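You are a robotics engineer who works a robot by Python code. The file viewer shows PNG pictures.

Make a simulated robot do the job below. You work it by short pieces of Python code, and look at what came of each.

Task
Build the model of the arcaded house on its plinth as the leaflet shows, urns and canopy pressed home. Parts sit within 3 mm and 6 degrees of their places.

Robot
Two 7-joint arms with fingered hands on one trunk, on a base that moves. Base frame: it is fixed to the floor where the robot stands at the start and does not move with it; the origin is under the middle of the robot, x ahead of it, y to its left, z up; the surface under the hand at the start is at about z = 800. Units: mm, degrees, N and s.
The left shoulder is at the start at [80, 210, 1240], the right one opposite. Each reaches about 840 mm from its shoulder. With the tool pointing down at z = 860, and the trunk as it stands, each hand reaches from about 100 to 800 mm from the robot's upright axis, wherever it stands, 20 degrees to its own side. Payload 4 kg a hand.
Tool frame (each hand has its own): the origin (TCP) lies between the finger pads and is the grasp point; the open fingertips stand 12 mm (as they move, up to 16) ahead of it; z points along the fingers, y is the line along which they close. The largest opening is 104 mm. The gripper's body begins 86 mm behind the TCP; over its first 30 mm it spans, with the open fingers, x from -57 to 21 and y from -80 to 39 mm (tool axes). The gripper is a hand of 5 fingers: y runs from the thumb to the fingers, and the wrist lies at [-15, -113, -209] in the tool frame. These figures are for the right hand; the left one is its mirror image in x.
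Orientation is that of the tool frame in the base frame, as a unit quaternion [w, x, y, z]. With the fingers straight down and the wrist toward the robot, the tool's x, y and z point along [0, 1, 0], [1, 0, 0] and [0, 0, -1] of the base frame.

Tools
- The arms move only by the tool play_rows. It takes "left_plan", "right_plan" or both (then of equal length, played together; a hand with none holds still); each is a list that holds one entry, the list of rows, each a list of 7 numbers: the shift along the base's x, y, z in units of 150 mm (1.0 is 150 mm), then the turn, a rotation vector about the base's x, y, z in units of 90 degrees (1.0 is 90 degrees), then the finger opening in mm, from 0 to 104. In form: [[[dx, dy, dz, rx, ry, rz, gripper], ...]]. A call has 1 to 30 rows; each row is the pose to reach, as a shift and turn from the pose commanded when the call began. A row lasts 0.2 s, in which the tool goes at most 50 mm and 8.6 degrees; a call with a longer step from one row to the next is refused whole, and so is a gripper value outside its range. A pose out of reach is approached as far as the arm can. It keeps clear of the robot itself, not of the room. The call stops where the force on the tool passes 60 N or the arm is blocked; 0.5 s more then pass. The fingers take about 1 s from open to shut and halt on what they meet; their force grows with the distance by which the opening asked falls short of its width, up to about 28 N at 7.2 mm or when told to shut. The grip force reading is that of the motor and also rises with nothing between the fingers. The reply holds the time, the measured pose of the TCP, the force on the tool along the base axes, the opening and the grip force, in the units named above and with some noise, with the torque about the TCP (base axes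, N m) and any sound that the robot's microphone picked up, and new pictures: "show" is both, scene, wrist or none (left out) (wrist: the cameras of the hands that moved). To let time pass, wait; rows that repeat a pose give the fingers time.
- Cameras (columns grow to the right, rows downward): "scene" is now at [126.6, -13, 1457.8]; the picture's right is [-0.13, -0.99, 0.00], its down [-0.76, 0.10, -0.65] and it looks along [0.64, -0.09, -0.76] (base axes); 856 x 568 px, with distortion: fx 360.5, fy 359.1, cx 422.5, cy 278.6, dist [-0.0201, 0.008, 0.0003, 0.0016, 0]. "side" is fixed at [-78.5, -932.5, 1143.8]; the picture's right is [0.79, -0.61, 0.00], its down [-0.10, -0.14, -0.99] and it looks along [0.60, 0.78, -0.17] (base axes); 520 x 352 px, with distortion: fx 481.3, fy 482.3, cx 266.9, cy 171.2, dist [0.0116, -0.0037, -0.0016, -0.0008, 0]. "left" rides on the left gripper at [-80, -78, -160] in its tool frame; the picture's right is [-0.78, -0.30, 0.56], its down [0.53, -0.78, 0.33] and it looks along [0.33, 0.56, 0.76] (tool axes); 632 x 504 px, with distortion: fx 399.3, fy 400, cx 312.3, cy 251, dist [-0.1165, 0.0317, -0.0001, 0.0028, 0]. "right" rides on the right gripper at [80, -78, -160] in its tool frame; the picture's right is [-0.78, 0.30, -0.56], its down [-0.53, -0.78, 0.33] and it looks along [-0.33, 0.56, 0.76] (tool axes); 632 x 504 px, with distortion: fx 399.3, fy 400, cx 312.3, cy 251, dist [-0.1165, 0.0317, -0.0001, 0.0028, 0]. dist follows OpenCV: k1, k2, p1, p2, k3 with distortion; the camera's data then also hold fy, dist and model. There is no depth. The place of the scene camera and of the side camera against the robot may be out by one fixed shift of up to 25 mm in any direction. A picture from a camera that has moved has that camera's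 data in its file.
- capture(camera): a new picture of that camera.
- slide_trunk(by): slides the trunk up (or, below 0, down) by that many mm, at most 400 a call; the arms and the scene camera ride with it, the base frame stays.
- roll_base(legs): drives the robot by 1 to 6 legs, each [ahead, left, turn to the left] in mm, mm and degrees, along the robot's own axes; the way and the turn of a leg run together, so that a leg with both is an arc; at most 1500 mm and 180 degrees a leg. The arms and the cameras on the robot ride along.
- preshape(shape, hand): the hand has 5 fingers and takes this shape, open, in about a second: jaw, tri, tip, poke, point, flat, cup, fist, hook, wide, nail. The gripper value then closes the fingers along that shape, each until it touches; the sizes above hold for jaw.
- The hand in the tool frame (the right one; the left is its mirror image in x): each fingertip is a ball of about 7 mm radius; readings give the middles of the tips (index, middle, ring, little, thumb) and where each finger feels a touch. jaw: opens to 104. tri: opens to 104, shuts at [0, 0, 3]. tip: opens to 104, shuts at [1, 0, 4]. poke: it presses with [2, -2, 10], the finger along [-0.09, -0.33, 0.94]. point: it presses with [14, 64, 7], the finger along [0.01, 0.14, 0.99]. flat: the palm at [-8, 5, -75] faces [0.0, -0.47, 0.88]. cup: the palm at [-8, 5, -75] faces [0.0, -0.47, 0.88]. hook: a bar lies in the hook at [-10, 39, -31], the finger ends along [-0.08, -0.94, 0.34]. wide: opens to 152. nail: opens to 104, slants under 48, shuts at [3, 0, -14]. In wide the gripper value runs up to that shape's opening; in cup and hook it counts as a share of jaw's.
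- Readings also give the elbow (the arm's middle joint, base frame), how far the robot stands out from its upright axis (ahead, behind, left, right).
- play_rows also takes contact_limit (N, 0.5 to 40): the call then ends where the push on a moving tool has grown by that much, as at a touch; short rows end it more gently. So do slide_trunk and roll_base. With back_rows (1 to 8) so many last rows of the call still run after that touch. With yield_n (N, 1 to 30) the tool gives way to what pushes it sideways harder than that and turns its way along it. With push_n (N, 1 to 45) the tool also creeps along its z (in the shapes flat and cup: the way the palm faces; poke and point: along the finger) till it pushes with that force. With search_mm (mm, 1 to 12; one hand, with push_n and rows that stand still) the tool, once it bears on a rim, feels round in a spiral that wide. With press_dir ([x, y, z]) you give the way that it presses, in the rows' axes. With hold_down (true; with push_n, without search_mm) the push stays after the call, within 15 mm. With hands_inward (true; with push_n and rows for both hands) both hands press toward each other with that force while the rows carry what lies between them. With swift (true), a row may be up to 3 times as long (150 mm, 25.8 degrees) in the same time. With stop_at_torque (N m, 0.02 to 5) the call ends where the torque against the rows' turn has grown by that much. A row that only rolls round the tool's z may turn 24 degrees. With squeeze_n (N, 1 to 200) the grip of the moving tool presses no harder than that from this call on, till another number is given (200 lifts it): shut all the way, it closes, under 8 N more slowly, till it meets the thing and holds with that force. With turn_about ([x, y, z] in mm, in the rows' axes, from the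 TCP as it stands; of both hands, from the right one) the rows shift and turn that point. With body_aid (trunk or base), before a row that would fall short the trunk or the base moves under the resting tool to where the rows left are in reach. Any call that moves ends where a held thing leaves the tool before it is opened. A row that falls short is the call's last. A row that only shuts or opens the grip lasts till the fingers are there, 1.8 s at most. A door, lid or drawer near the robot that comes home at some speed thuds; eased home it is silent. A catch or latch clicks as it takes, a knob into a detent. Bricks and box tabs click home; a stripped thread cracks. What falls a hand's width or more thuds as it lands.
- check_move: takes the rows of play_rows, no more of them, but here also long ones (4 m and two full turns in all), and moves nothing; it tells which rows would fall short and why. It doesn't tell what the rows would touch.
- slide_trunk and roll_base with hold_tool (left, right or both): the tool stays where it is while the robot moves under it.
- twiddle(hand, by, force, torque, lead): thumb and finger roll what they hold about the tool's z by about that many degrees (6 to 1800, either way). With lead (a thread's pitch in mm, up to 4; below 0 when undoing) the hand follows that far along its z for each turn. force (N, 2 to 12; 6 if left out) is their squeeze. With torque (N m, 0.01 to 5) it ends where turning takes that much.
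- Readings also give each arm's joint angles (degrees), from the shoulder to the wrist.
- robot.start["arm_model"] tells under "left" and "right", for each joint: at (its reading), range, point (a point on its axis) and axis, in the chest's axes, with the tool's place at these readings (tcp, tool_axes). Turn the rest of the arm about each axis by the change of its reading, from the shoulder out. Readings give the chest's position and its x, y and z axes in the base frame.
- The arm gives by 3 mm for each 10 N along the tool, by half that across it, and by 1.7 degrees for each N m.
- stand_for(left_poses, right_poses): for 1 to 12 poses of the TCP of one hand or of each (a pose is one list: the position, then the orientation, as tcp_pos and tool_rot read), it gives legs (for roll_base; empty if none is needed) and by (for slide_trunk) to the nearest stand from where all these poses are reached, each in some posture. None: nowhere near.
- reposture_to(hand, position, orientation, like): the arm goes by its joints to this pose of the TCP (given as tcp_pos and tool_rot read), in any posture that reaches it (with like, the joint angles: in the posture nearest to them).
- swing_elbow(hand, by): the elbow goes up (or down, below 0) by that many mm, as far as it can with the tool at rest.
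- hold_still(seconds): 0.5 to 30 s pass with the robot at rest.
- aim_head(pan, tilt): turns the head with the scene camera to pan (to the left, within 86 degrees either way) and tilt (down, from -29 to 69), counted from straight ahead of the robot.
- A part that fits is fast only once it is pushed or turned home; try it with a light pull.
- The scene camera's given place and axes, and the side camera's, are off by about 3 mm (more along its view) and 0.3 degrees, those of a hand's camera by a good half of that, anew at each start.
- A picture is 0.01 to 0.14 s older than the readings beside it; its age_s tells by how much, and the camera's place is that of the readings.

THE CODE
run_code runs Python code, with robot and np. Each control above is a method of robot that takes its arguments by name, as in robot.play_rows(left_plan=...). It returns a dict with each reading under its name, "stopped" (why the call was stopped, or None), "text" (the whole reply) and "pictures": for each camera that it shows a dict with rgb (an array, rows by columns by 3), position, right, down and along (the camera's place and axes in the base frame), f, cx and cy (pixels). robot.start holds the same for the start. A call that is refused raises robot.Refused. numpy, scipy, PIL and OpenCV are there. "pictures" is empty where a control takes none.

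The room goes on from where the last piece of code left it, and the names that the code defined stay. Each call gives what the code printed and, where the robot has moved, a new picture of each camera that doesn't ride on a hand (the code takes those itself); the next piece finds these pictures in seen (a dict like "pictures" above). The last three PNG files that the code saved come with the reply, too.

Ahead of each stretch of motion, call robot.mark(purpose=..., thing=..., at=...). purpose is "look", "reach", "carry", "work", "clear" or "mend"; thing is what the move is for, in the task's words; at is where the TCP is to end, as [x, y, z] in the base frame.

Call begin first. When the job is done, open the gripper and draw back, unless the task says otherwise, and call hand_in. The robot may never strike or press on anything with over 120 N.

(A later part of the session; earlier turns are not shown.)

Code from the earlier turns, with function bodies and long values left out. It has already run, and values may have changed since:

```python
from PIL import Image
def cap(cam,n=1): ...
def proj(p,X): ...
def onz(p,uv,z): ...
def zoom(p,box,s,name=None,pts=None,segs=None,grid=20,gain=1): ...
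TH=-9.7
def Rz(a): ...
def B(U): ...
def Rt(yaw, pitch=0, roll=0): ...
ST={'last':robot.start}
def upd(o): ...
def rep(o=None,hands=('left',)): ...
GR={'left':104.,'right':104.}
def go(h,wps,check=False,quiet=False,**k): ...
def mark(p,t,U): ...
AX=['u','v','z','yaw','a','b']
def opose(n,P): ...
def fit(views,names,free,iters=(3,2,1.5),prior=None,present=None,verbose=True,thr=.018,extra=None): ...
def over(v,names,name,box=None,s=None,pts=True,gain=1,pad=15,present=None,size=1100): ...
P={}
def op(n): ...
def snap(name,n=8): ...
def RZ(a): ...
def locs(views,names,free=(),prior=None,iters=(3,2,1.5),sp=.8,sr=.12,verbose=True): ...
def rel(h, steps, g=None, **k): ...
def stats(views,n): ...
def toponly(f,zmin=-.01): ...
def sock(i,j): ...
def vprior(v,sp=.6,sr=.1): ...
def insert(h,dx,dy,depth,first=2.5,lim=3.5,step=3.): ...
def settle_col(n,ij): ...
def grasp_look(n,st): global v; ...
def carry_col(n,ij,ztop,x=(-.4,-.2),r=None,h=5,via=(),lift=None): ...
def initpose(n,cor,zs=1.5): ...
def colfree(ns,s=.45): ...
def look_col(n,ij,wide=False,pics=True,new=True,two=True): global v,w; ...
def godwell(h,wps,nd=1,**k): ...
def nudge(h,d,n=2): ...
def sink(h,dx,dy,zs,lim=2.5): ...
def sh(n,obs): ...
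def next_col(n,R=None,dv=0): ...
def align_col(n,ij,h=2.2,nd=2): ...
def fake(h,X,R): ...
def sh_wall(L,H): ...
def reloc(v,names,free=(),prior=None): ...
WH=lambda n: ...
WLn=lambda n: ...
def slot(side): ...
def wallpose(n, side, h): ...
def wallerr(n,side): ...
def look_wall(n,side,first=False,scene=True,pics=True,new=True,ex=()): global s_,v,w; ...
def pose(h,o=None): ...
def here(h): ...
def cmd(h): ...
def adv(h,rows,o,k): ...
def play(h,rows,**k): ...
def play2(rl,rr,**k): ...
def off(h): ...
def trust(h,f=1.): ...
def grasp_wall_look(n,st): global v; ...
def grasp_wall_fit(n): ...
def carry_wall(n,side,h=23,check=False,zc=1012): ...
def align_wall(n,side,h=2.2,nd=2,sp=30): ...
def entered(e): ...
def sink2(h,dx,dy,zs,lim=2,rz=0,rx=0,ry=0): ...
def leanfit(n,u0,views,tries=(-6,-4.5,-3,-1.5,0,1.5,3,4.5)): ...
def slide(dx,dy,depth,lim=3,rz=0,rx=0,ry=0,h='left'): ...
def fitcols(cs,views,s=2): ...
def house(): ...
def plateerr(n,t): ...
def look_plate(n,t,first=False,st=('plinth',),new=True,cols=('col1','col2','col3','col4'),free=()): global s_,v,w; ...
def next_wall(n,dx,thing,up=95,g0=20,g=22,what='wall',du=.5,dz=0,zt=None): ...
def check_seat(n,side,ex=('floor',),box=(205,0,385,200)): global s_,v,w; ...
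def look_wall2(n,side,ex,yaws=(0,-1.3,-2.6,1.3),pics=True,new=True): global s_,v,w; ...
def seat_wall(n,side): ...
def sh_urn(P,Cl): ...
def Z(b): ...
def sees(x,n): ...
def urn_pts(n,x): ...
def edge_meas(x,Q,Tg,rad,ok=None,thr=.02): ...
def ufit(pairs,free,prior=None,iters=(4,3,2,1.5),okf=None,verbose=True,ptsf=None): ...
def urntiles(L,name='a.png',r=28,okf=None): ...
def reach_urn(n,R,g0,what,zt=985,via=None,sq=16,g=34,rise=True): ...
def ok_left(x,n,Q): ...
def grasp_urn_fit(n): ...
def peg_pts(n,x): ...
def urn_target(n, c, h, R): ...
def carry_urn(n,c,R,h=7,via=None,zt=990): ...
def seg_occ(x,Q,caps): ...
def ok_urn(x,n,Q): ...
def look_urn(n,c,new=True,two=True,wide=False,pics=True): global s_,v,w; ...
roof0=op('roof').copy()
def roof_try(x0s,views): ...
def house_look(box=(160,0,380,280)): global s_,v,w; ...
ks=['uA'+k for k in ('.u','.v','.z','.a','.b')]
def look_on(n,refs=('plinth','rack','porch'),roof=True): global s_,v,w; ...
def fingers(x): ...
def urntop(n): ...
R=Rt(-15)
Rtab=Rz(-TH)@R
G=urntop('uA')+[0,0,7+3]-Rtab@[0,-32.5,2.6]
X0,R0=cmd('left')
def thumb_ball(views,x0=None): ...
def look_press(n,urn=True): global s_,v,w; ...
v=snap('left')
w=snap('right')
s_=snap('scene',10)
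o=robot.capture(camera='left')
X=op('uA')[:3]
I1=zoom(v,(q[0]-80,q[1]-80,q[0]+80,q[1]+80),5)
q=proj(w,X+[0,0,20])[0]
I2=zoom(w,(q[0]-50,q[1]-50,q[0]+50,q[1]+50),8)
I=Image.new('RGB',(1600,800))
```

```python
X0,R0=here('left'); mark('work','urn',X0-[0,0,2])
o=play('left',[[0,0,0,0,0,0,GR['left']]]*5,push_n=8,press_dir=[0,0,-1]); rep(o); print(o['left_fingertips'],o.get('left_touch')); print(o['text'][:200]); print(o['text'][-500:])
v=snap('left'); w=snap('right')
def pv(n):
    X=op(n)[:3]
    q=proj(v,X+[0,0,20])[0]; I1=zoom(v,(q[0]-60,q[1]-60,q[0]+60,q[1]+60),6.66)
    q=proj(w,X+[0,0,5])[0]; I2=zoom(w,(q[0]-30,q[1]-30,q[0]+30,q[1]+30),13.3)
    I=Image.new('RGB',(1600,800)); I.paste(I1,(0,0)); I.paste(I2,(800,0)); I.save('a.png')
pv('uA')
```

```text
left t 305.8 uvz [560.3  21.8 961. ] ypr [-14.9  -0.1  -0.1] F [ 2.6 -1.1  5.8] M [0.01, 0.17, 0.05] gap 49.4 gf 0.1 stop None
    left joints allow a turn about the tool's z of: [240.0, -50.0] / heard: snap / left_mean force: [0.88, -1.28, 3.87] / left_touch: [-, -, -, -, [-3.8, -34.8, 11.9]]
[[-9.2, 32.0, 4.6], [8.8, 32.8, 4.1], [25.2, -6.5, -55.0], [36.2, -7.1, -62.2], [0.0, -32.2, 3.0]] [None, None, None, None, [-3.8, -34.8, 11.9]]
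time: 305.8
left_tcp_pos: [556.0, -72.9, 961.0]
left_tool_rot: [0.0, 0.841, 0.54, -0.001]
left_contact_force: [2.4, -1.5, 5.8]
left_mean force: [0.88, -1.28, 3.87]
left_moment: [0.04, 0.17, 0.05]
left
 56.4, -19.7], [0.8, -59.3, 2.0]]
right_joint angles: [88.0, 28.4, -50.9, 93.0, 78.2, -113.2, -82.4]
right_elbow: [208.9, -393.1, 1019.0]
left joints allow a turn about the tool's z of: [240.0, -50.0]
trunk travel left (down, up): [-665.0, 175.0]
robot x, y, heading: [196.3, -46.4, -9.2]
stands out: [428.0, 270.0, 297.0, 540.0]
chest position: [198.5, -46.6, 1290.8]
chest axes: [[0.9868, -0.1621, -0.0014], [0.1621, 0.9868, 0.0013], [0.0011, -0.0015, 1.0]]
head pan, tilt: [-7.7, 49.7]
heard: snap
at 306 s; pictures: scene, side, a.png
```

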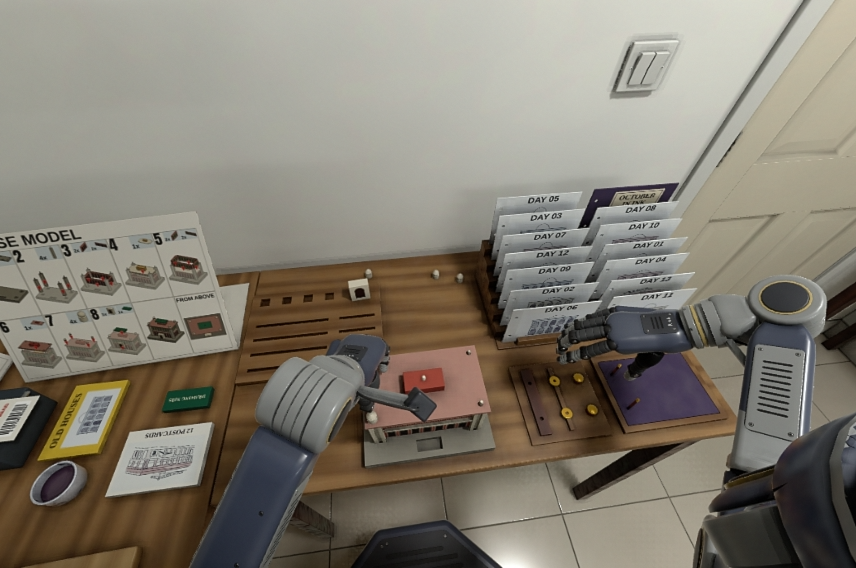

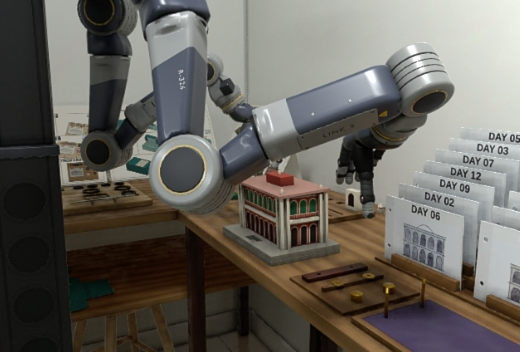

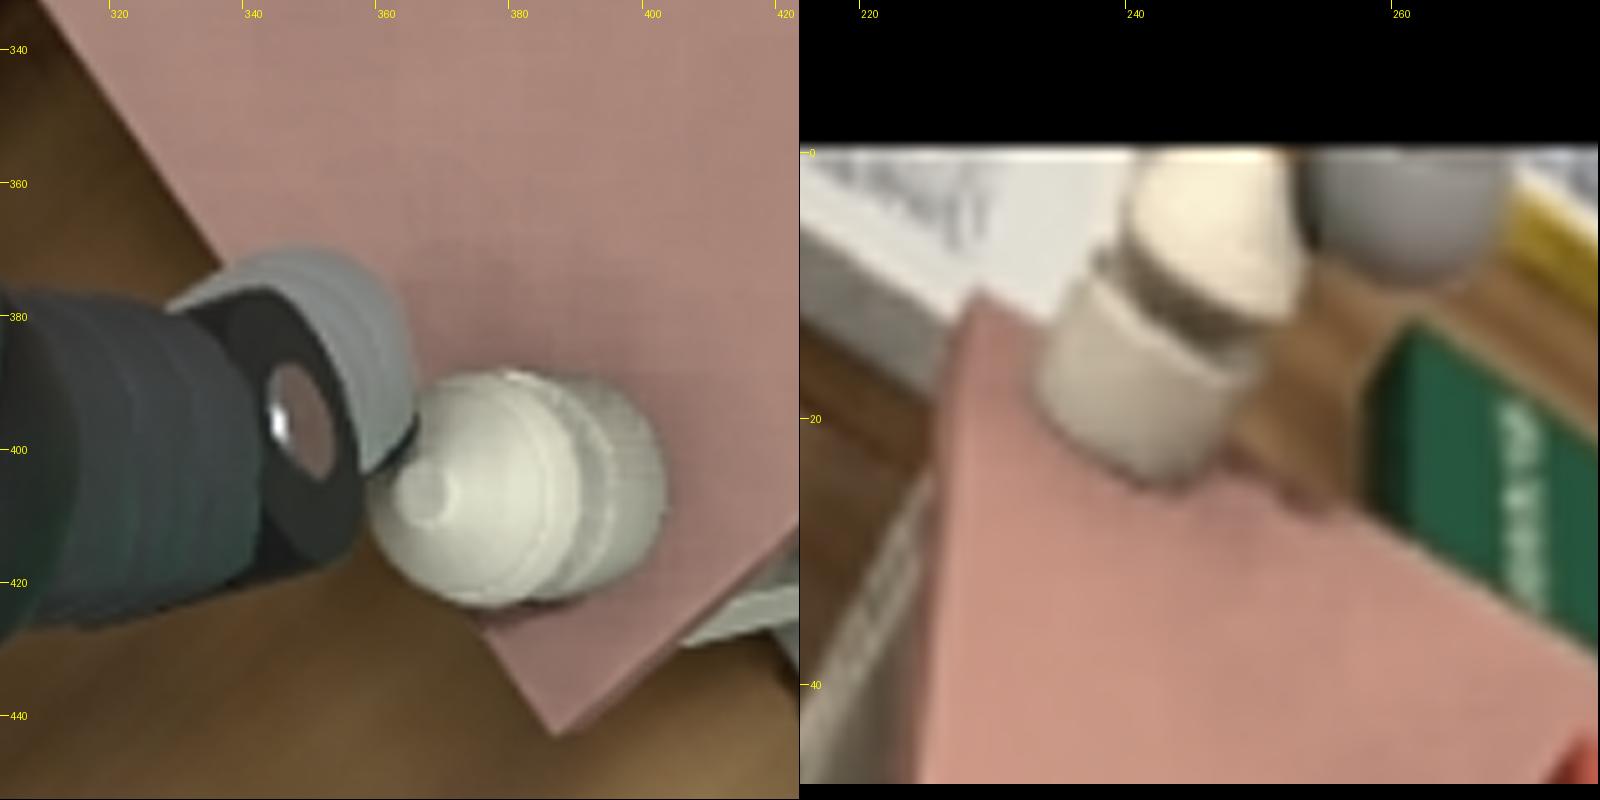

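```python
print(cmd('left'),here('left'))
```

```text
(array([560.7 ,  21.68, 960.89]), array([[ 0.42,  0.91, -0.  ],
       [ 0.91, -0.42, -0.  ],
       [-0.  , -0.  , -1.  ]])) (array([560.7 ,  21.68, 960.89]), array([[ 0.42,  0.91, -0.  ],
       [ 0.91, -0.42, -0.  ],
       [-0.  , -0.  , -1.  ]]))
at 306 s; pictures: none, as the robot has not moved
```

```python
X0,R0=cmd('left'); R=Rt(-15,0,0); Rtab=Rz(-TH)@R
G=np.array([527.,27.,927.6+13])-Rtab@[0,1,3.7]
mark('reach','urn',G)
o=godwell('left',[(X0+[0,0,14],R,50,50,6),([G[0],G[1],972],R,36,80,6),([G[0],G[1],962],R,34,50)],nd=1)
print(o['left_fingertips'],ST['dev'])
P['uA.z']=927.6 if 'uA.z' in P else None
look_on('uA')
```

```text
left t 307.3 uvz [525.6  26.1 959.7] ypr [-15.    0.1   0.1] F [0.4 0.3 0.1] M [0.01, 0.0, 0.04] gap 34.9 gf 0.0 stop None
    left joints allow a turn about the tool's z of: [90.0, -40.0]
[[-8.1, 25.2, 3.6], [8.1, 23.9, 4.2], [25.2, -6.5, -55.0], [36.2, -7.1, -62.2], [0.3, -25.2, 2.5]] [-0.12 -0.7  -1.74]
roof [571.31 -59.97 927.33   0.     0.1   -0.04] | urn [526.17  25.6  928.79] tilt [-6.76  1.69] gap 1.45 | tcp [525.86  26.68 960.92] neck in tool [-1.   -1.02 19.03]
at 307 s; pictures: scene, side, a.png
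```

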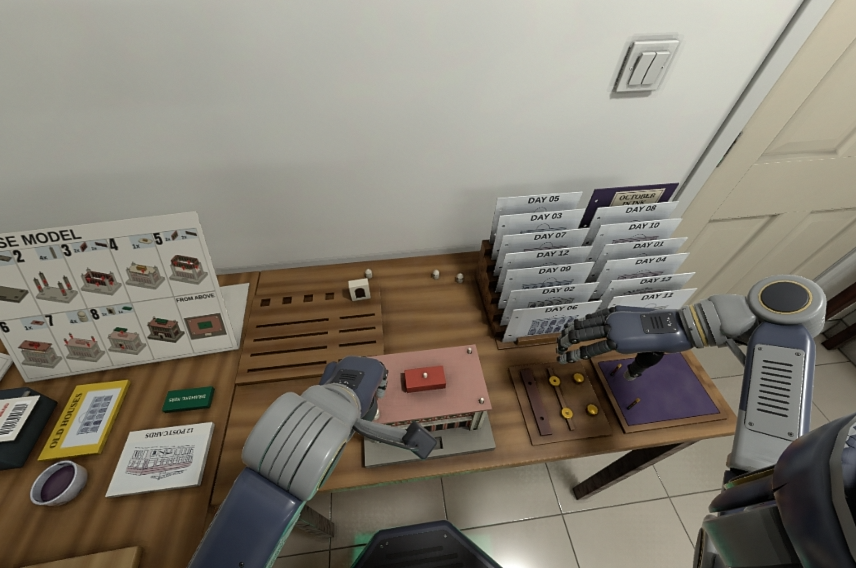

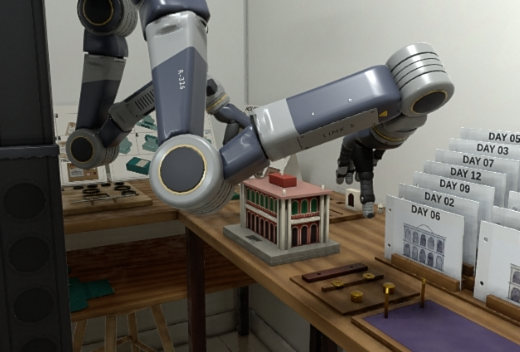

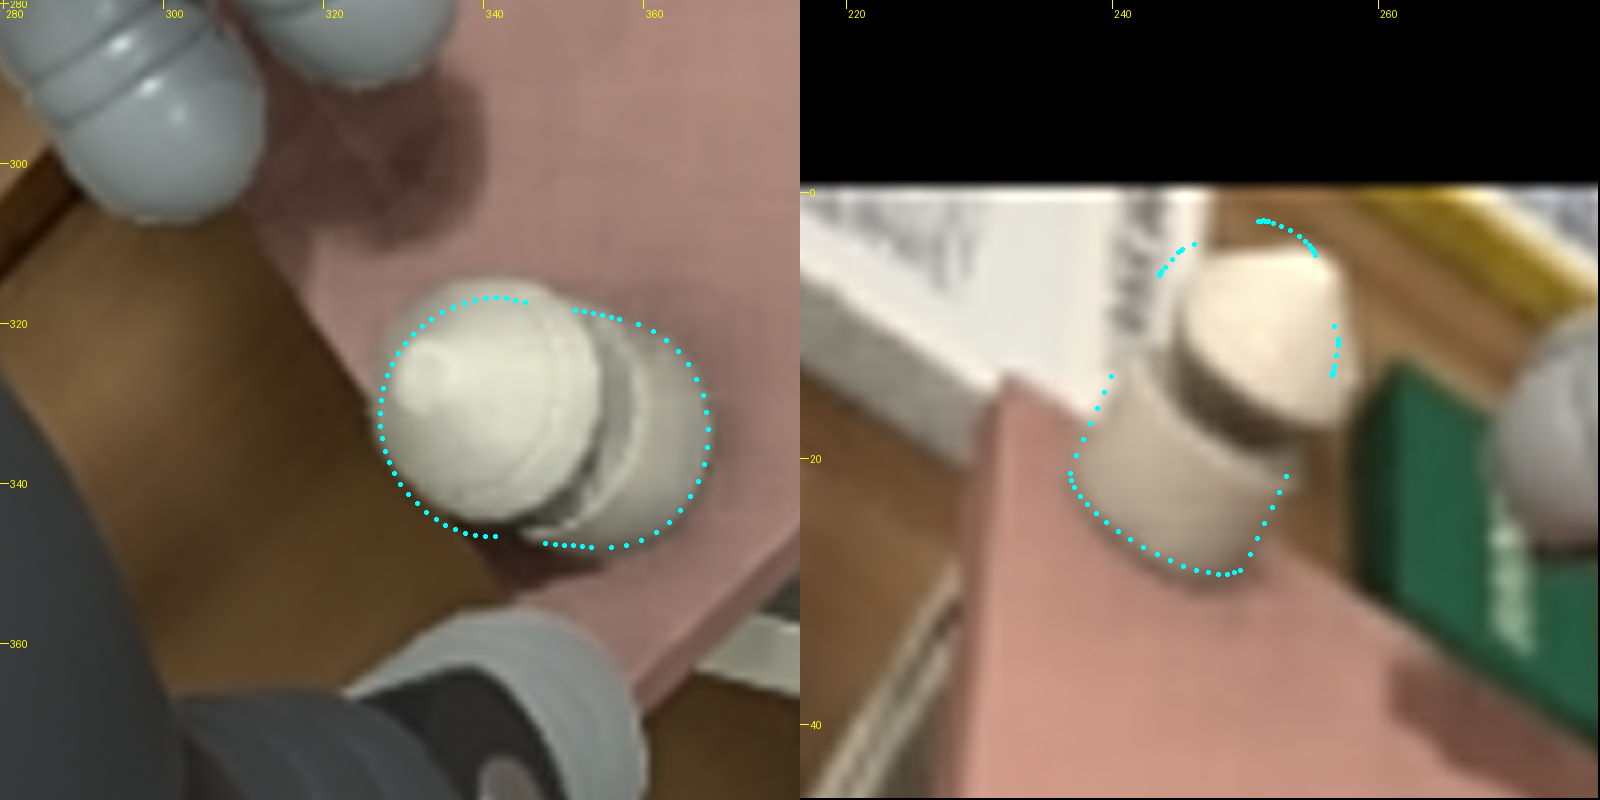

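```python
def fit_on(n,X,sg=(1.5,1.5,1.,1.5,1.5),views=None,pics=True,iters=(3,2,1.5)):
    for k,x in zip(('.u','.v','.z','.a','.b'),list(X)+[0,0]): P[n+k]=x
    ks=[n+k for k in ('.u','.v','.z','.a','.b')]
    ufit([(a,n) for a in (views or [v,w])],ks,prior={k:(None,s) for k,s in zip(ks,sg)},iters=iters,okf=ok_urn,verbose=False)
    X,R=opose('roof',P); Xu,Ru=opose(n,P)
    print('urn',Xu,'tilt',np.degrees(Ru[:2,2]),'gap %.2f'%(R.T@(Xu-X))[2],'| tcp',v['tcp'],'neck in tool',v['Rt'].T@(Xu+Ru@[0,0,13.2]-v['tcp']))
    if pics:
        q=proj(v,Xu+[0,0,10])[0].astype(int); Q=urn_pts(n,v)[0]; I1=zoom(v,(q[0]-50,q[1]-50,q[0]+50,q[1]+50),8,pts=Q[ok_urn(v,n,Q)]); q=proj(w,Xu)[0].astype(int); Q=urn_pts(n,w)[0]
        I2=zoom(w,(q[0]-26,q[1]-38,q[0]+34,q[1]+22),13.3,pts=Q[ok_urn(w,n,Q)])
        I=Image.new('RGB',(1600,800)); I.paste(I1,(0,0)); I.paste(I2,(800,0)); I.save('a.png')
fit_on('uA',[526.5,24.9,927.3])
```

```text
urn [526.01  25.78 928.33] tilt [0.43 0.66] gap 0.98 | tcp [525.86  26.68 960.92] neck in tool [-0.67  0.43 19.4 ]
at 307 s; pictures: a.png
```

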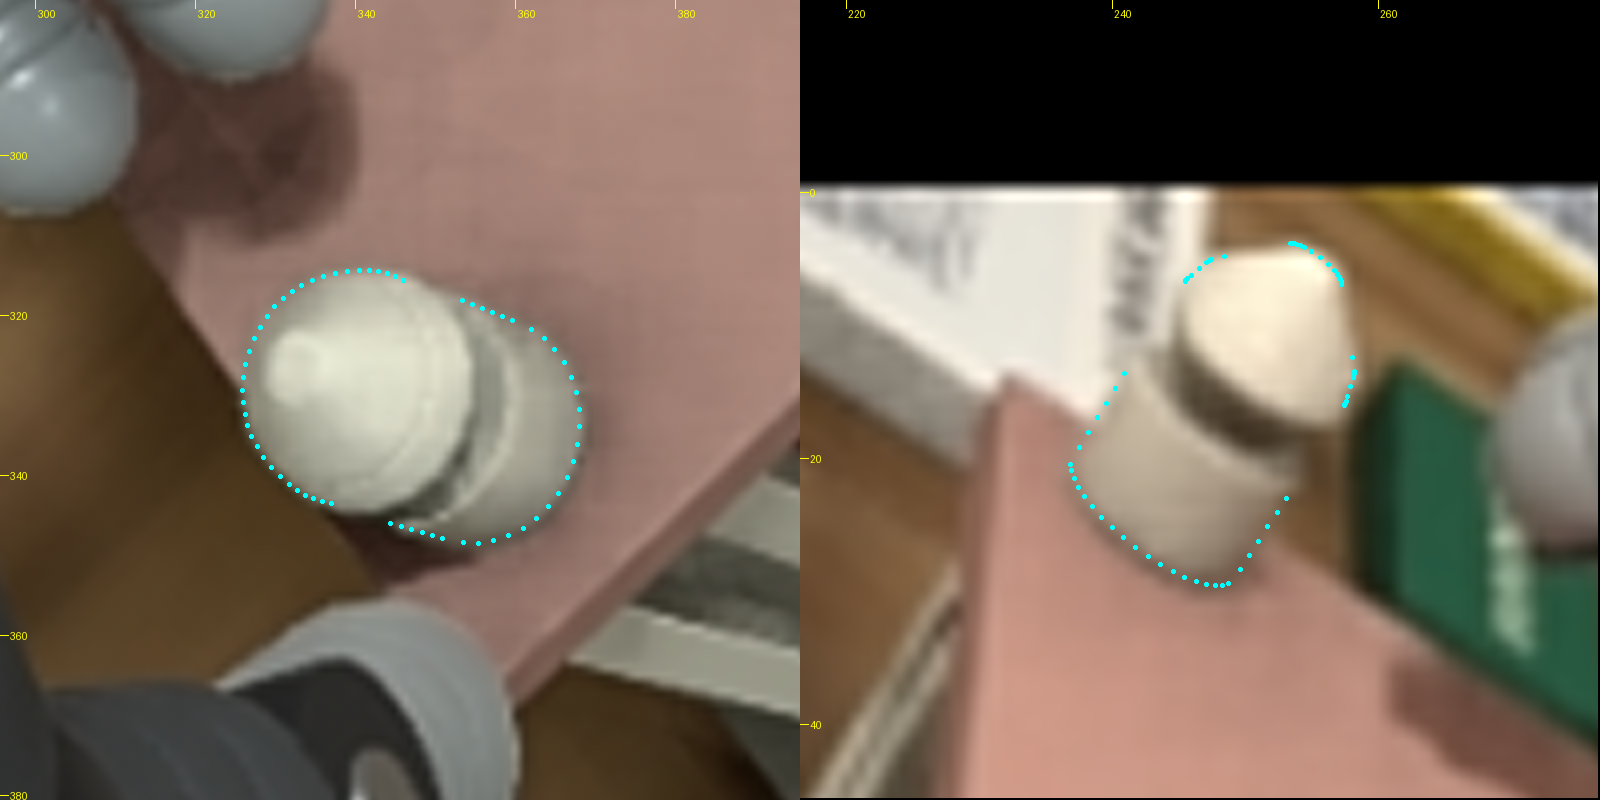

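```python
d=v['Rt']@np.array([-0.67,-0.5,15.5]); print(d)
rows=[np.r_[B(d*f)/150,0,0,0,g] for f,g in ((.4,30),(.8,26),(1,24),(1,0))]
o=play('left',rows,squeeze_n=6); rep(o); print(o['left_fingertips'])
v=snap('left'); w=snap('right'); s_=snap('scene',10); locs([v,w,s_],['plinth','rack','porch'],iters=(4,3,2,1.5),sp=1.,sr=.12,verbose=False)
v0,w0=v,w
fit_on('uA',op('uA')[:3])
```

```text
[ -0.65  -0.51 -15.5 ]
left t 309.9 uvz [525.4  25.6 945.2] ypr [-15.    0.1   0.1] F [ 0.6 -0.8  1.2] M [0.01, -0.02, -0.01] gap 8.6 gf 4.5 stop None
    left joints allow a turn about the tool's z of: [90.0, -50.0] / left_touch: [[-5.7, 6.2, 4.0], [4.1, 4.3, 3.5], -, -, [-0.4, -7.6, 3.6]]
[[-9.8, 11.0, 4.4], [9.2, 8.4, 4.8], [24.6, -6.7, -58.9], [35.8, -7.9, -65.0], [0.1, -13.7, 2.6]]
urn [524.75  25.25 928.37] tilt [0.06 0.75] gap 1.02 | tcp [524.9   26.66 944.37] neck in tool [-1.24  0.19  2.79]
at 310 s; pictures: scene, side, a.png
```

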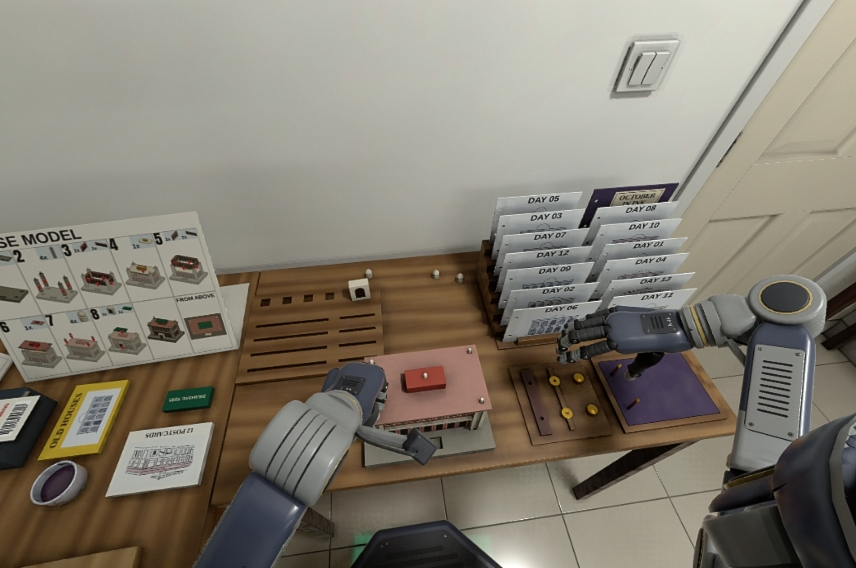

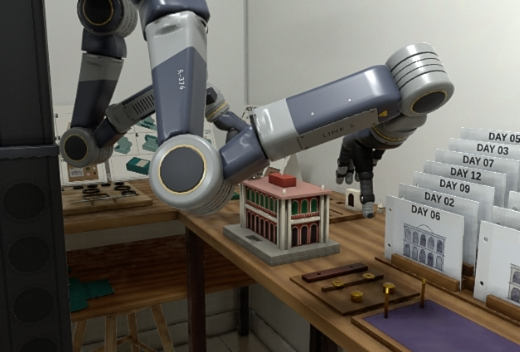

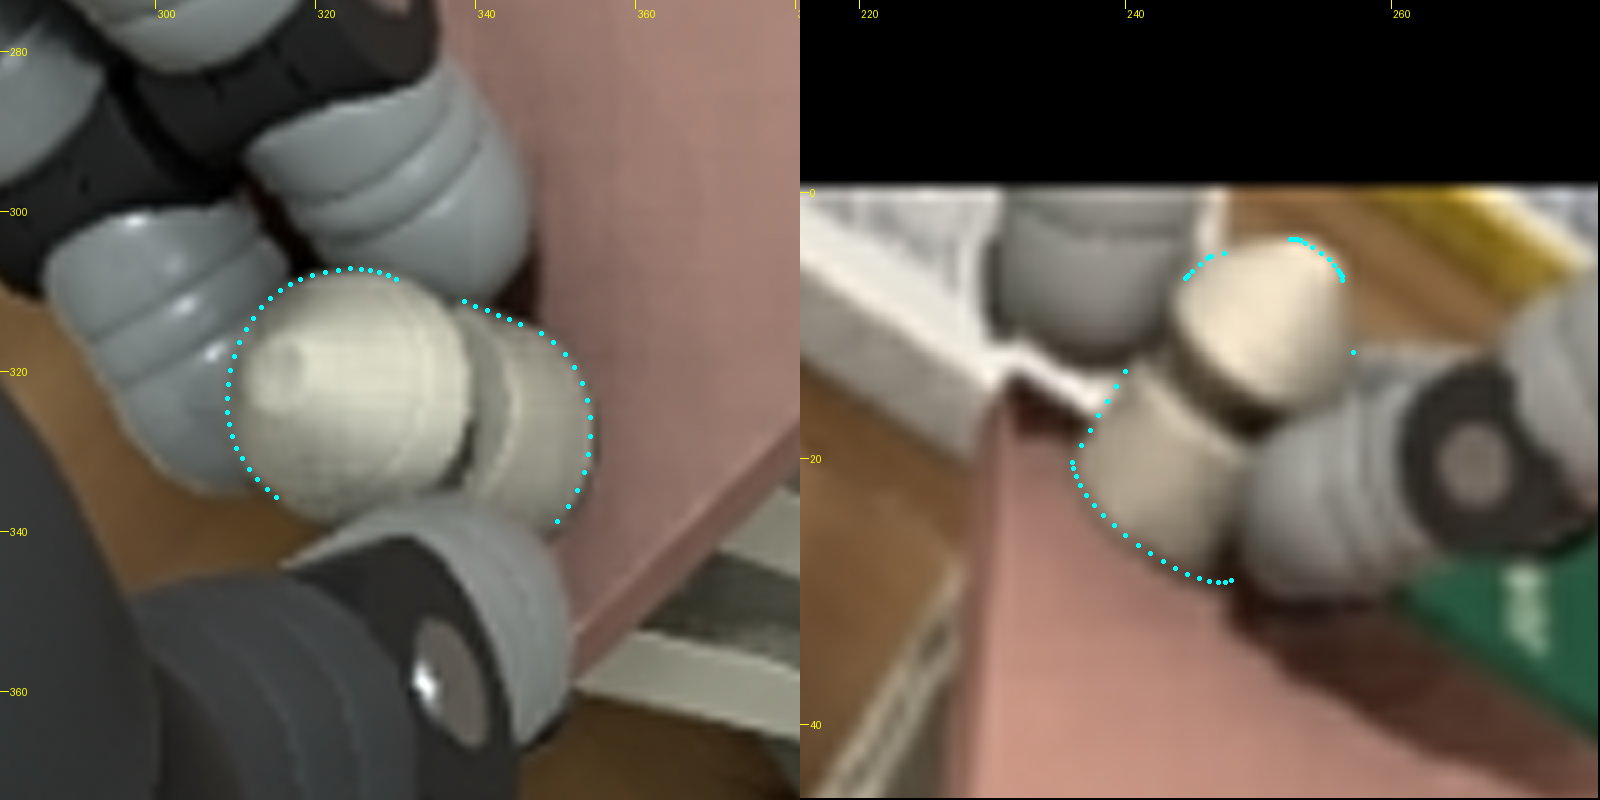

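```python
mark('work','urn',here('left')[0]+[0,0,3])
o=rel('left',[(0,0,1.5),(0,0,3),(0,0,3),(0,0,3)],contact_limit=3); print(o['left_fingertips'])
v=snap('left'); w=snap('right')
def cmp2(n,a0,a1,b0,b1):
    X=op(n)[:3]; q=proj(b0,X)[0].astype(int); bx=(q[0]-26,q[1]-32,q[0]+34,q[1]+28)
    I=Image.new('RGB',(1600,1400)); I.paste(zoom(b0,bx,13.3),(0,0)); I.paste(zoom(b1,bx,13.3),(800,0))
    q=proj(a0,X)[0].astype(int); bx=(q[0]-50,q[1]-40,q[0]+110,q[1]+80)
    I.paste(zoom(a0,bx,5),(0,800)); I.paste(zoom(a1,bx,5),(800,800)); I.save('a.png')
cmp2('uA',v0,v,w0,w)
```

```text
left t 310.8 uvz [524.7  27.9 947. ] ypr [-15.    0.1   0.1] F [ 0.3  0.1 -0.3] M [0.01, -0.02, 0.0] gap 7.7 gf 4.6 stop None
    left joints allow a turn about the tool's z of: [90.0, -50.0] / left_mean force: [0.01, 0.16, -1.24] / left_touch: [[-5.7, 6.5, 4.1], [3.5, 3.8, 4.1], -, -, [-0.7, -8.0, 3.9]]
[[-9.8, 11.0, 4.4], [7.6, 6.9, 4.1], [25.7, -5.0, -61.8], [36.8, -5.6, -68.0], [0.1, -12.9, 2.7]]
at 311 s; pictures: scene, side, a.png
```

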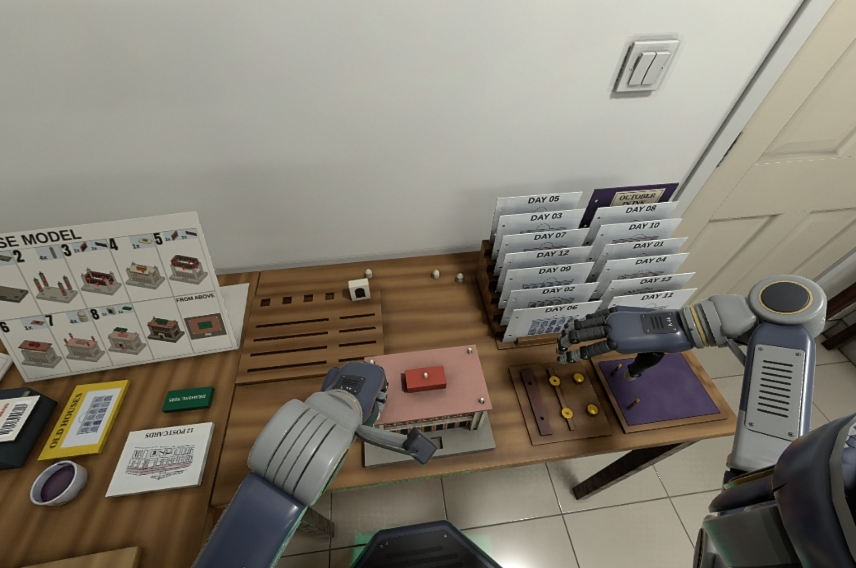

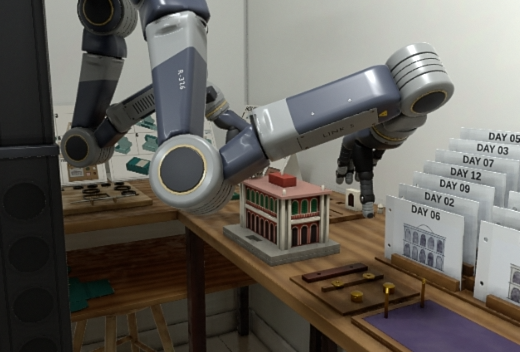

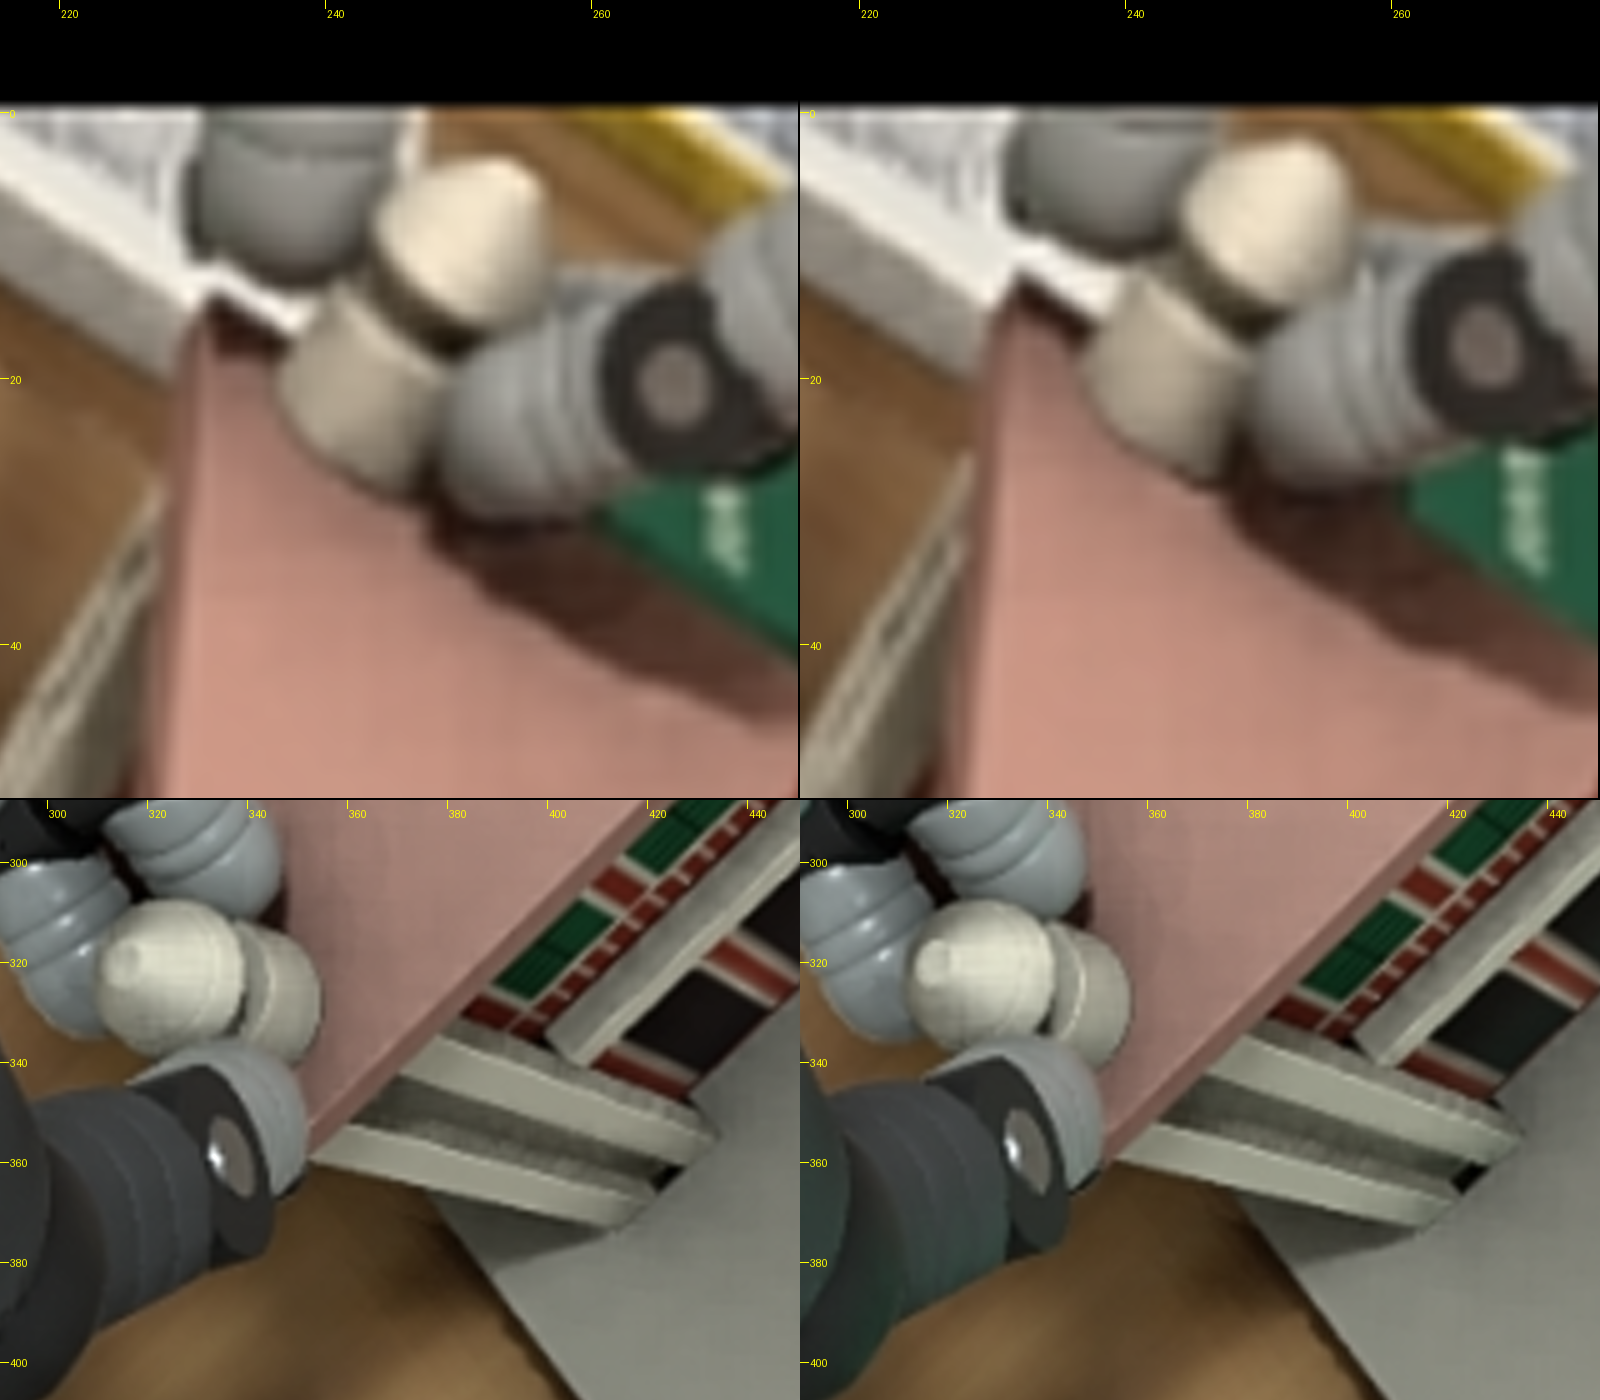

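```python
s_=snap('scene',16); sd=cap('side',12)
I=Image.new('RGB',(1600,1300)); I.paste(zoom(s_,(50,285,250,375),8),(0,0)); I.paste(zoom(s_,(0,370,260,470),6),(0,720)); I.save('a.png')
zoom(sd,(40,100,300,352),5,'b.png')
import os; print([f for f in os.listdir('.') if f.endswith('.png')][:80])
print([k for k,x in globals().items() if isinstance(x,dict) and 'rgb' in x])
```

```text
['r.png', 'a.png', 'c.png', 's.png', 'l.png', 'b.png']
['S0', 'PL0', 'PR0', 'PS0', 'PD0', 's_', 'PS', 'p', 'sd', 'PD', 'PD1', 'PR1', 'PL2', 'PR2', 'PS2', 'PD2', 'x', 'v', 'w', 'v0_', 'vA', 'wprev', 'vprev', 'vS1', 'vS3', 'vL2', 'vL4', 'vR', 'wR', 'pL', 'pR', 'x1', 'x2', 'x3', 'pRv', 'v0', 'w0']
at 311 s; pictures: a.png, b.png
```

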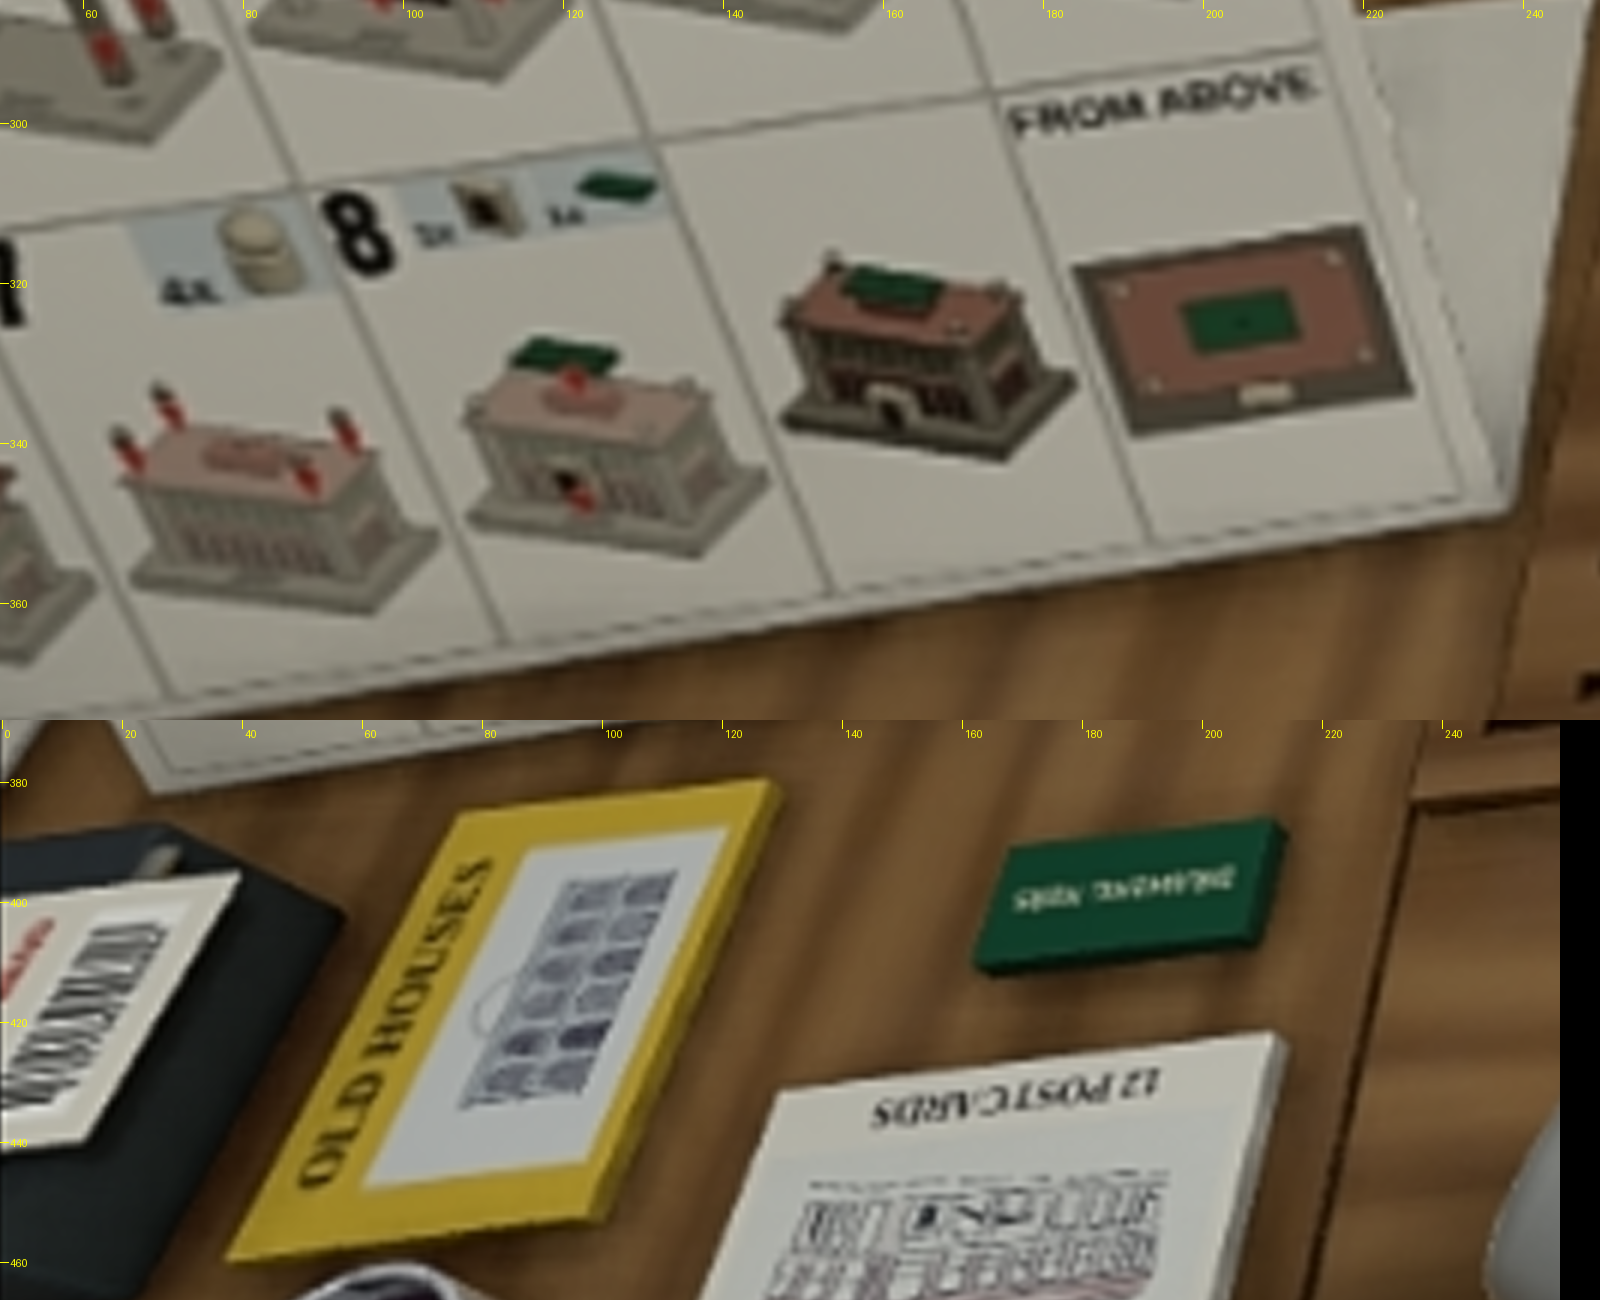

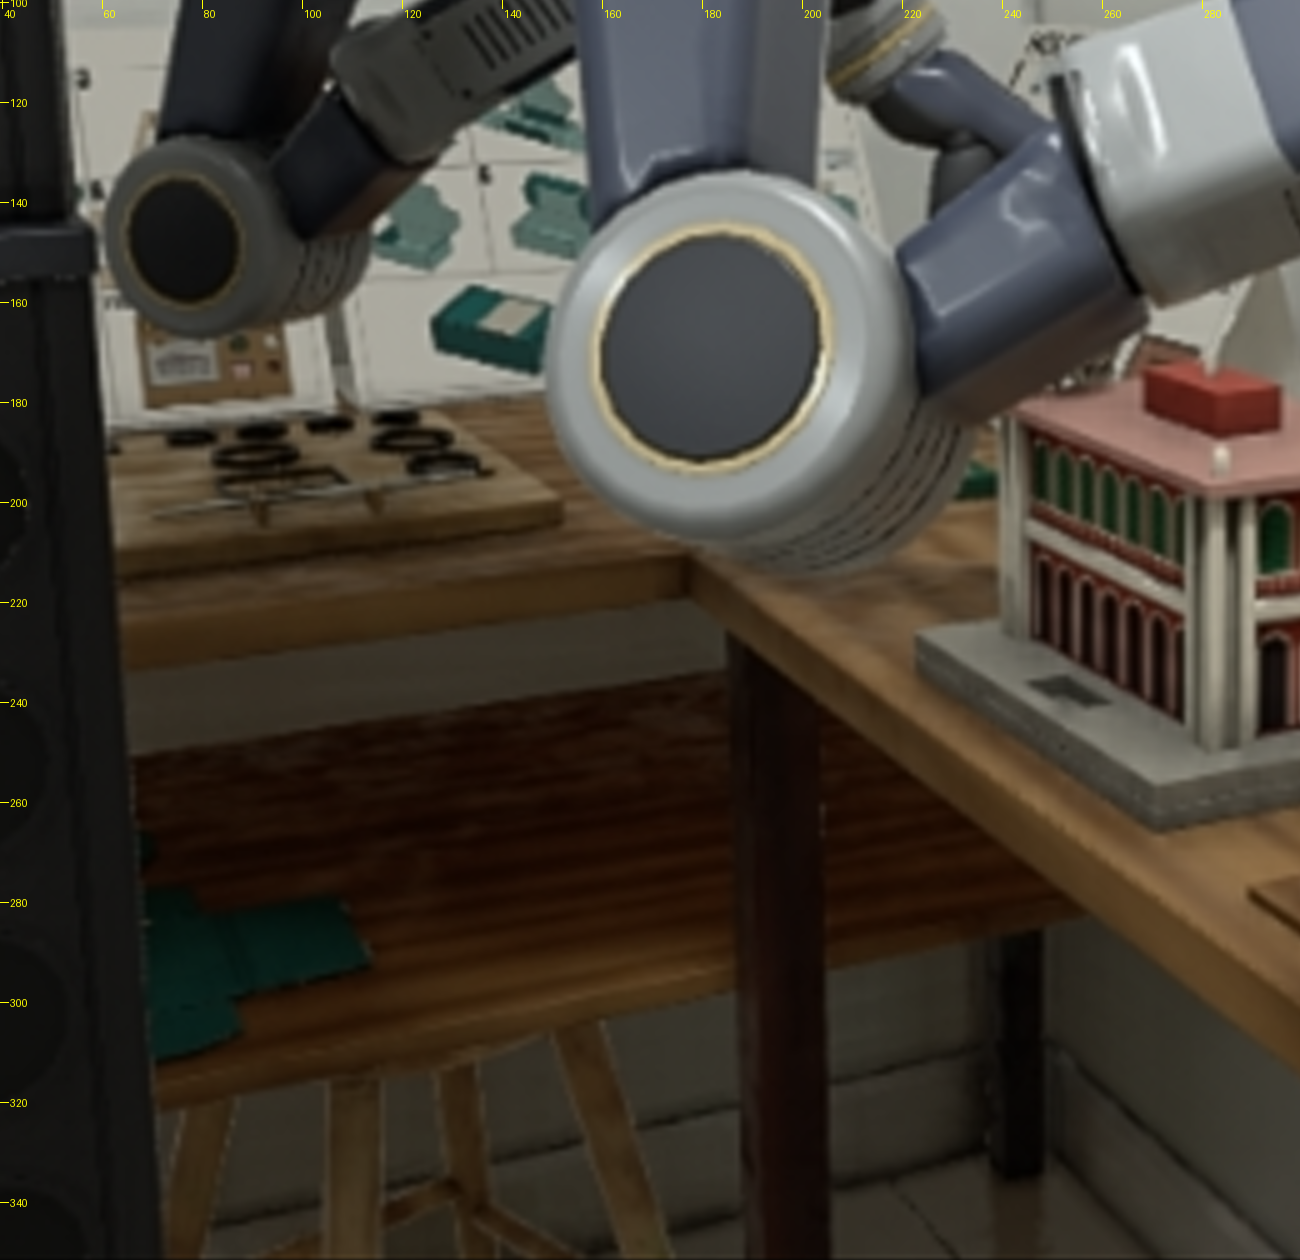

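```python
for nm in ['PS0','pL','pR','x1','x2','x3','pRv','PL0','PR0','PD0']:
    p_=globals()[nm]; print(nm,p_['rgb'].shape,np.round(p_['position']),np.round(p_['along'],2))
I=Image.new('RGB',(1712,1136))
for i,nm in enumerate(['PS0','pL','pR','x1']): I.paste(Image.fromarray(globals()[nm]['rgb']),((i%2)*856,(i//2)*568))
I.save('a.png')
I=Image.new('RGB',(1712,1136))
for i,nm in enumerate(['x2','x3','pRv','PD0']): I.paste(Image.fromarray(globals()[nm]['rgb']),((i%2)*856,(i//2)*568))
I.save('b.png')
I=Image.new('RGB',(1264,1008))
for i,nm in enumerate(['PL0','PR0','PL2','PR2']): I.paste(Image.fromarray(globals()[nm]['rgb']),((i%2)*632,(i//2)*504))
I.save('c.png')
print(onz(s_,[(168,390.5),(211,386),(207.5,404.5),(162,409)],809))
```

```text
PS0 (568, 856, 3) [ 127.  -13. 1458.] [ 0.64 -0.09 -0.76]
pL (568, 856, 3) [ 278.   38. 1522.] [ 0.36  0.65 -0.67]
pR (568, 856, 3) [ 276. -151. 1538.] [ 0.36 -0.76 -0.55]
x1 (504, 632, 3) [ 643. -189.  983.] [ 0.56  0.33 -0.76]
x2 (504, 632, 3) [ 542. -143. 1131.] [ 0.54  0.37 -0.76]
x3 (504, 632, 3) [ 538. -229. 1070.] [ 0.56  0.37 -0.74]
pRv (568, 856, 3) [ 295.  -99. 1522.] [ 0.48 -0.68 -0.54]
PL0 (504, 632, 3) [ 406.   94. 1218.] [ 0.55  0.33 -0.76]
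PR0 (504, 632, 3) [ 451. -189. 1194.] [ 0.55 -0.33 -0.76]
PD0 (352, 520, 3) [ -78. -932. 1144.] [ 0.6   0.78 -0.17]
[[668.47 441.79 809.  ]
 [667.72 358.41 809.  ]
 [629.45 355.92 809.  ]
 [631.04 441.34 809.  ]]
at 311 s; pictures: a.png, b.png, c.png
```

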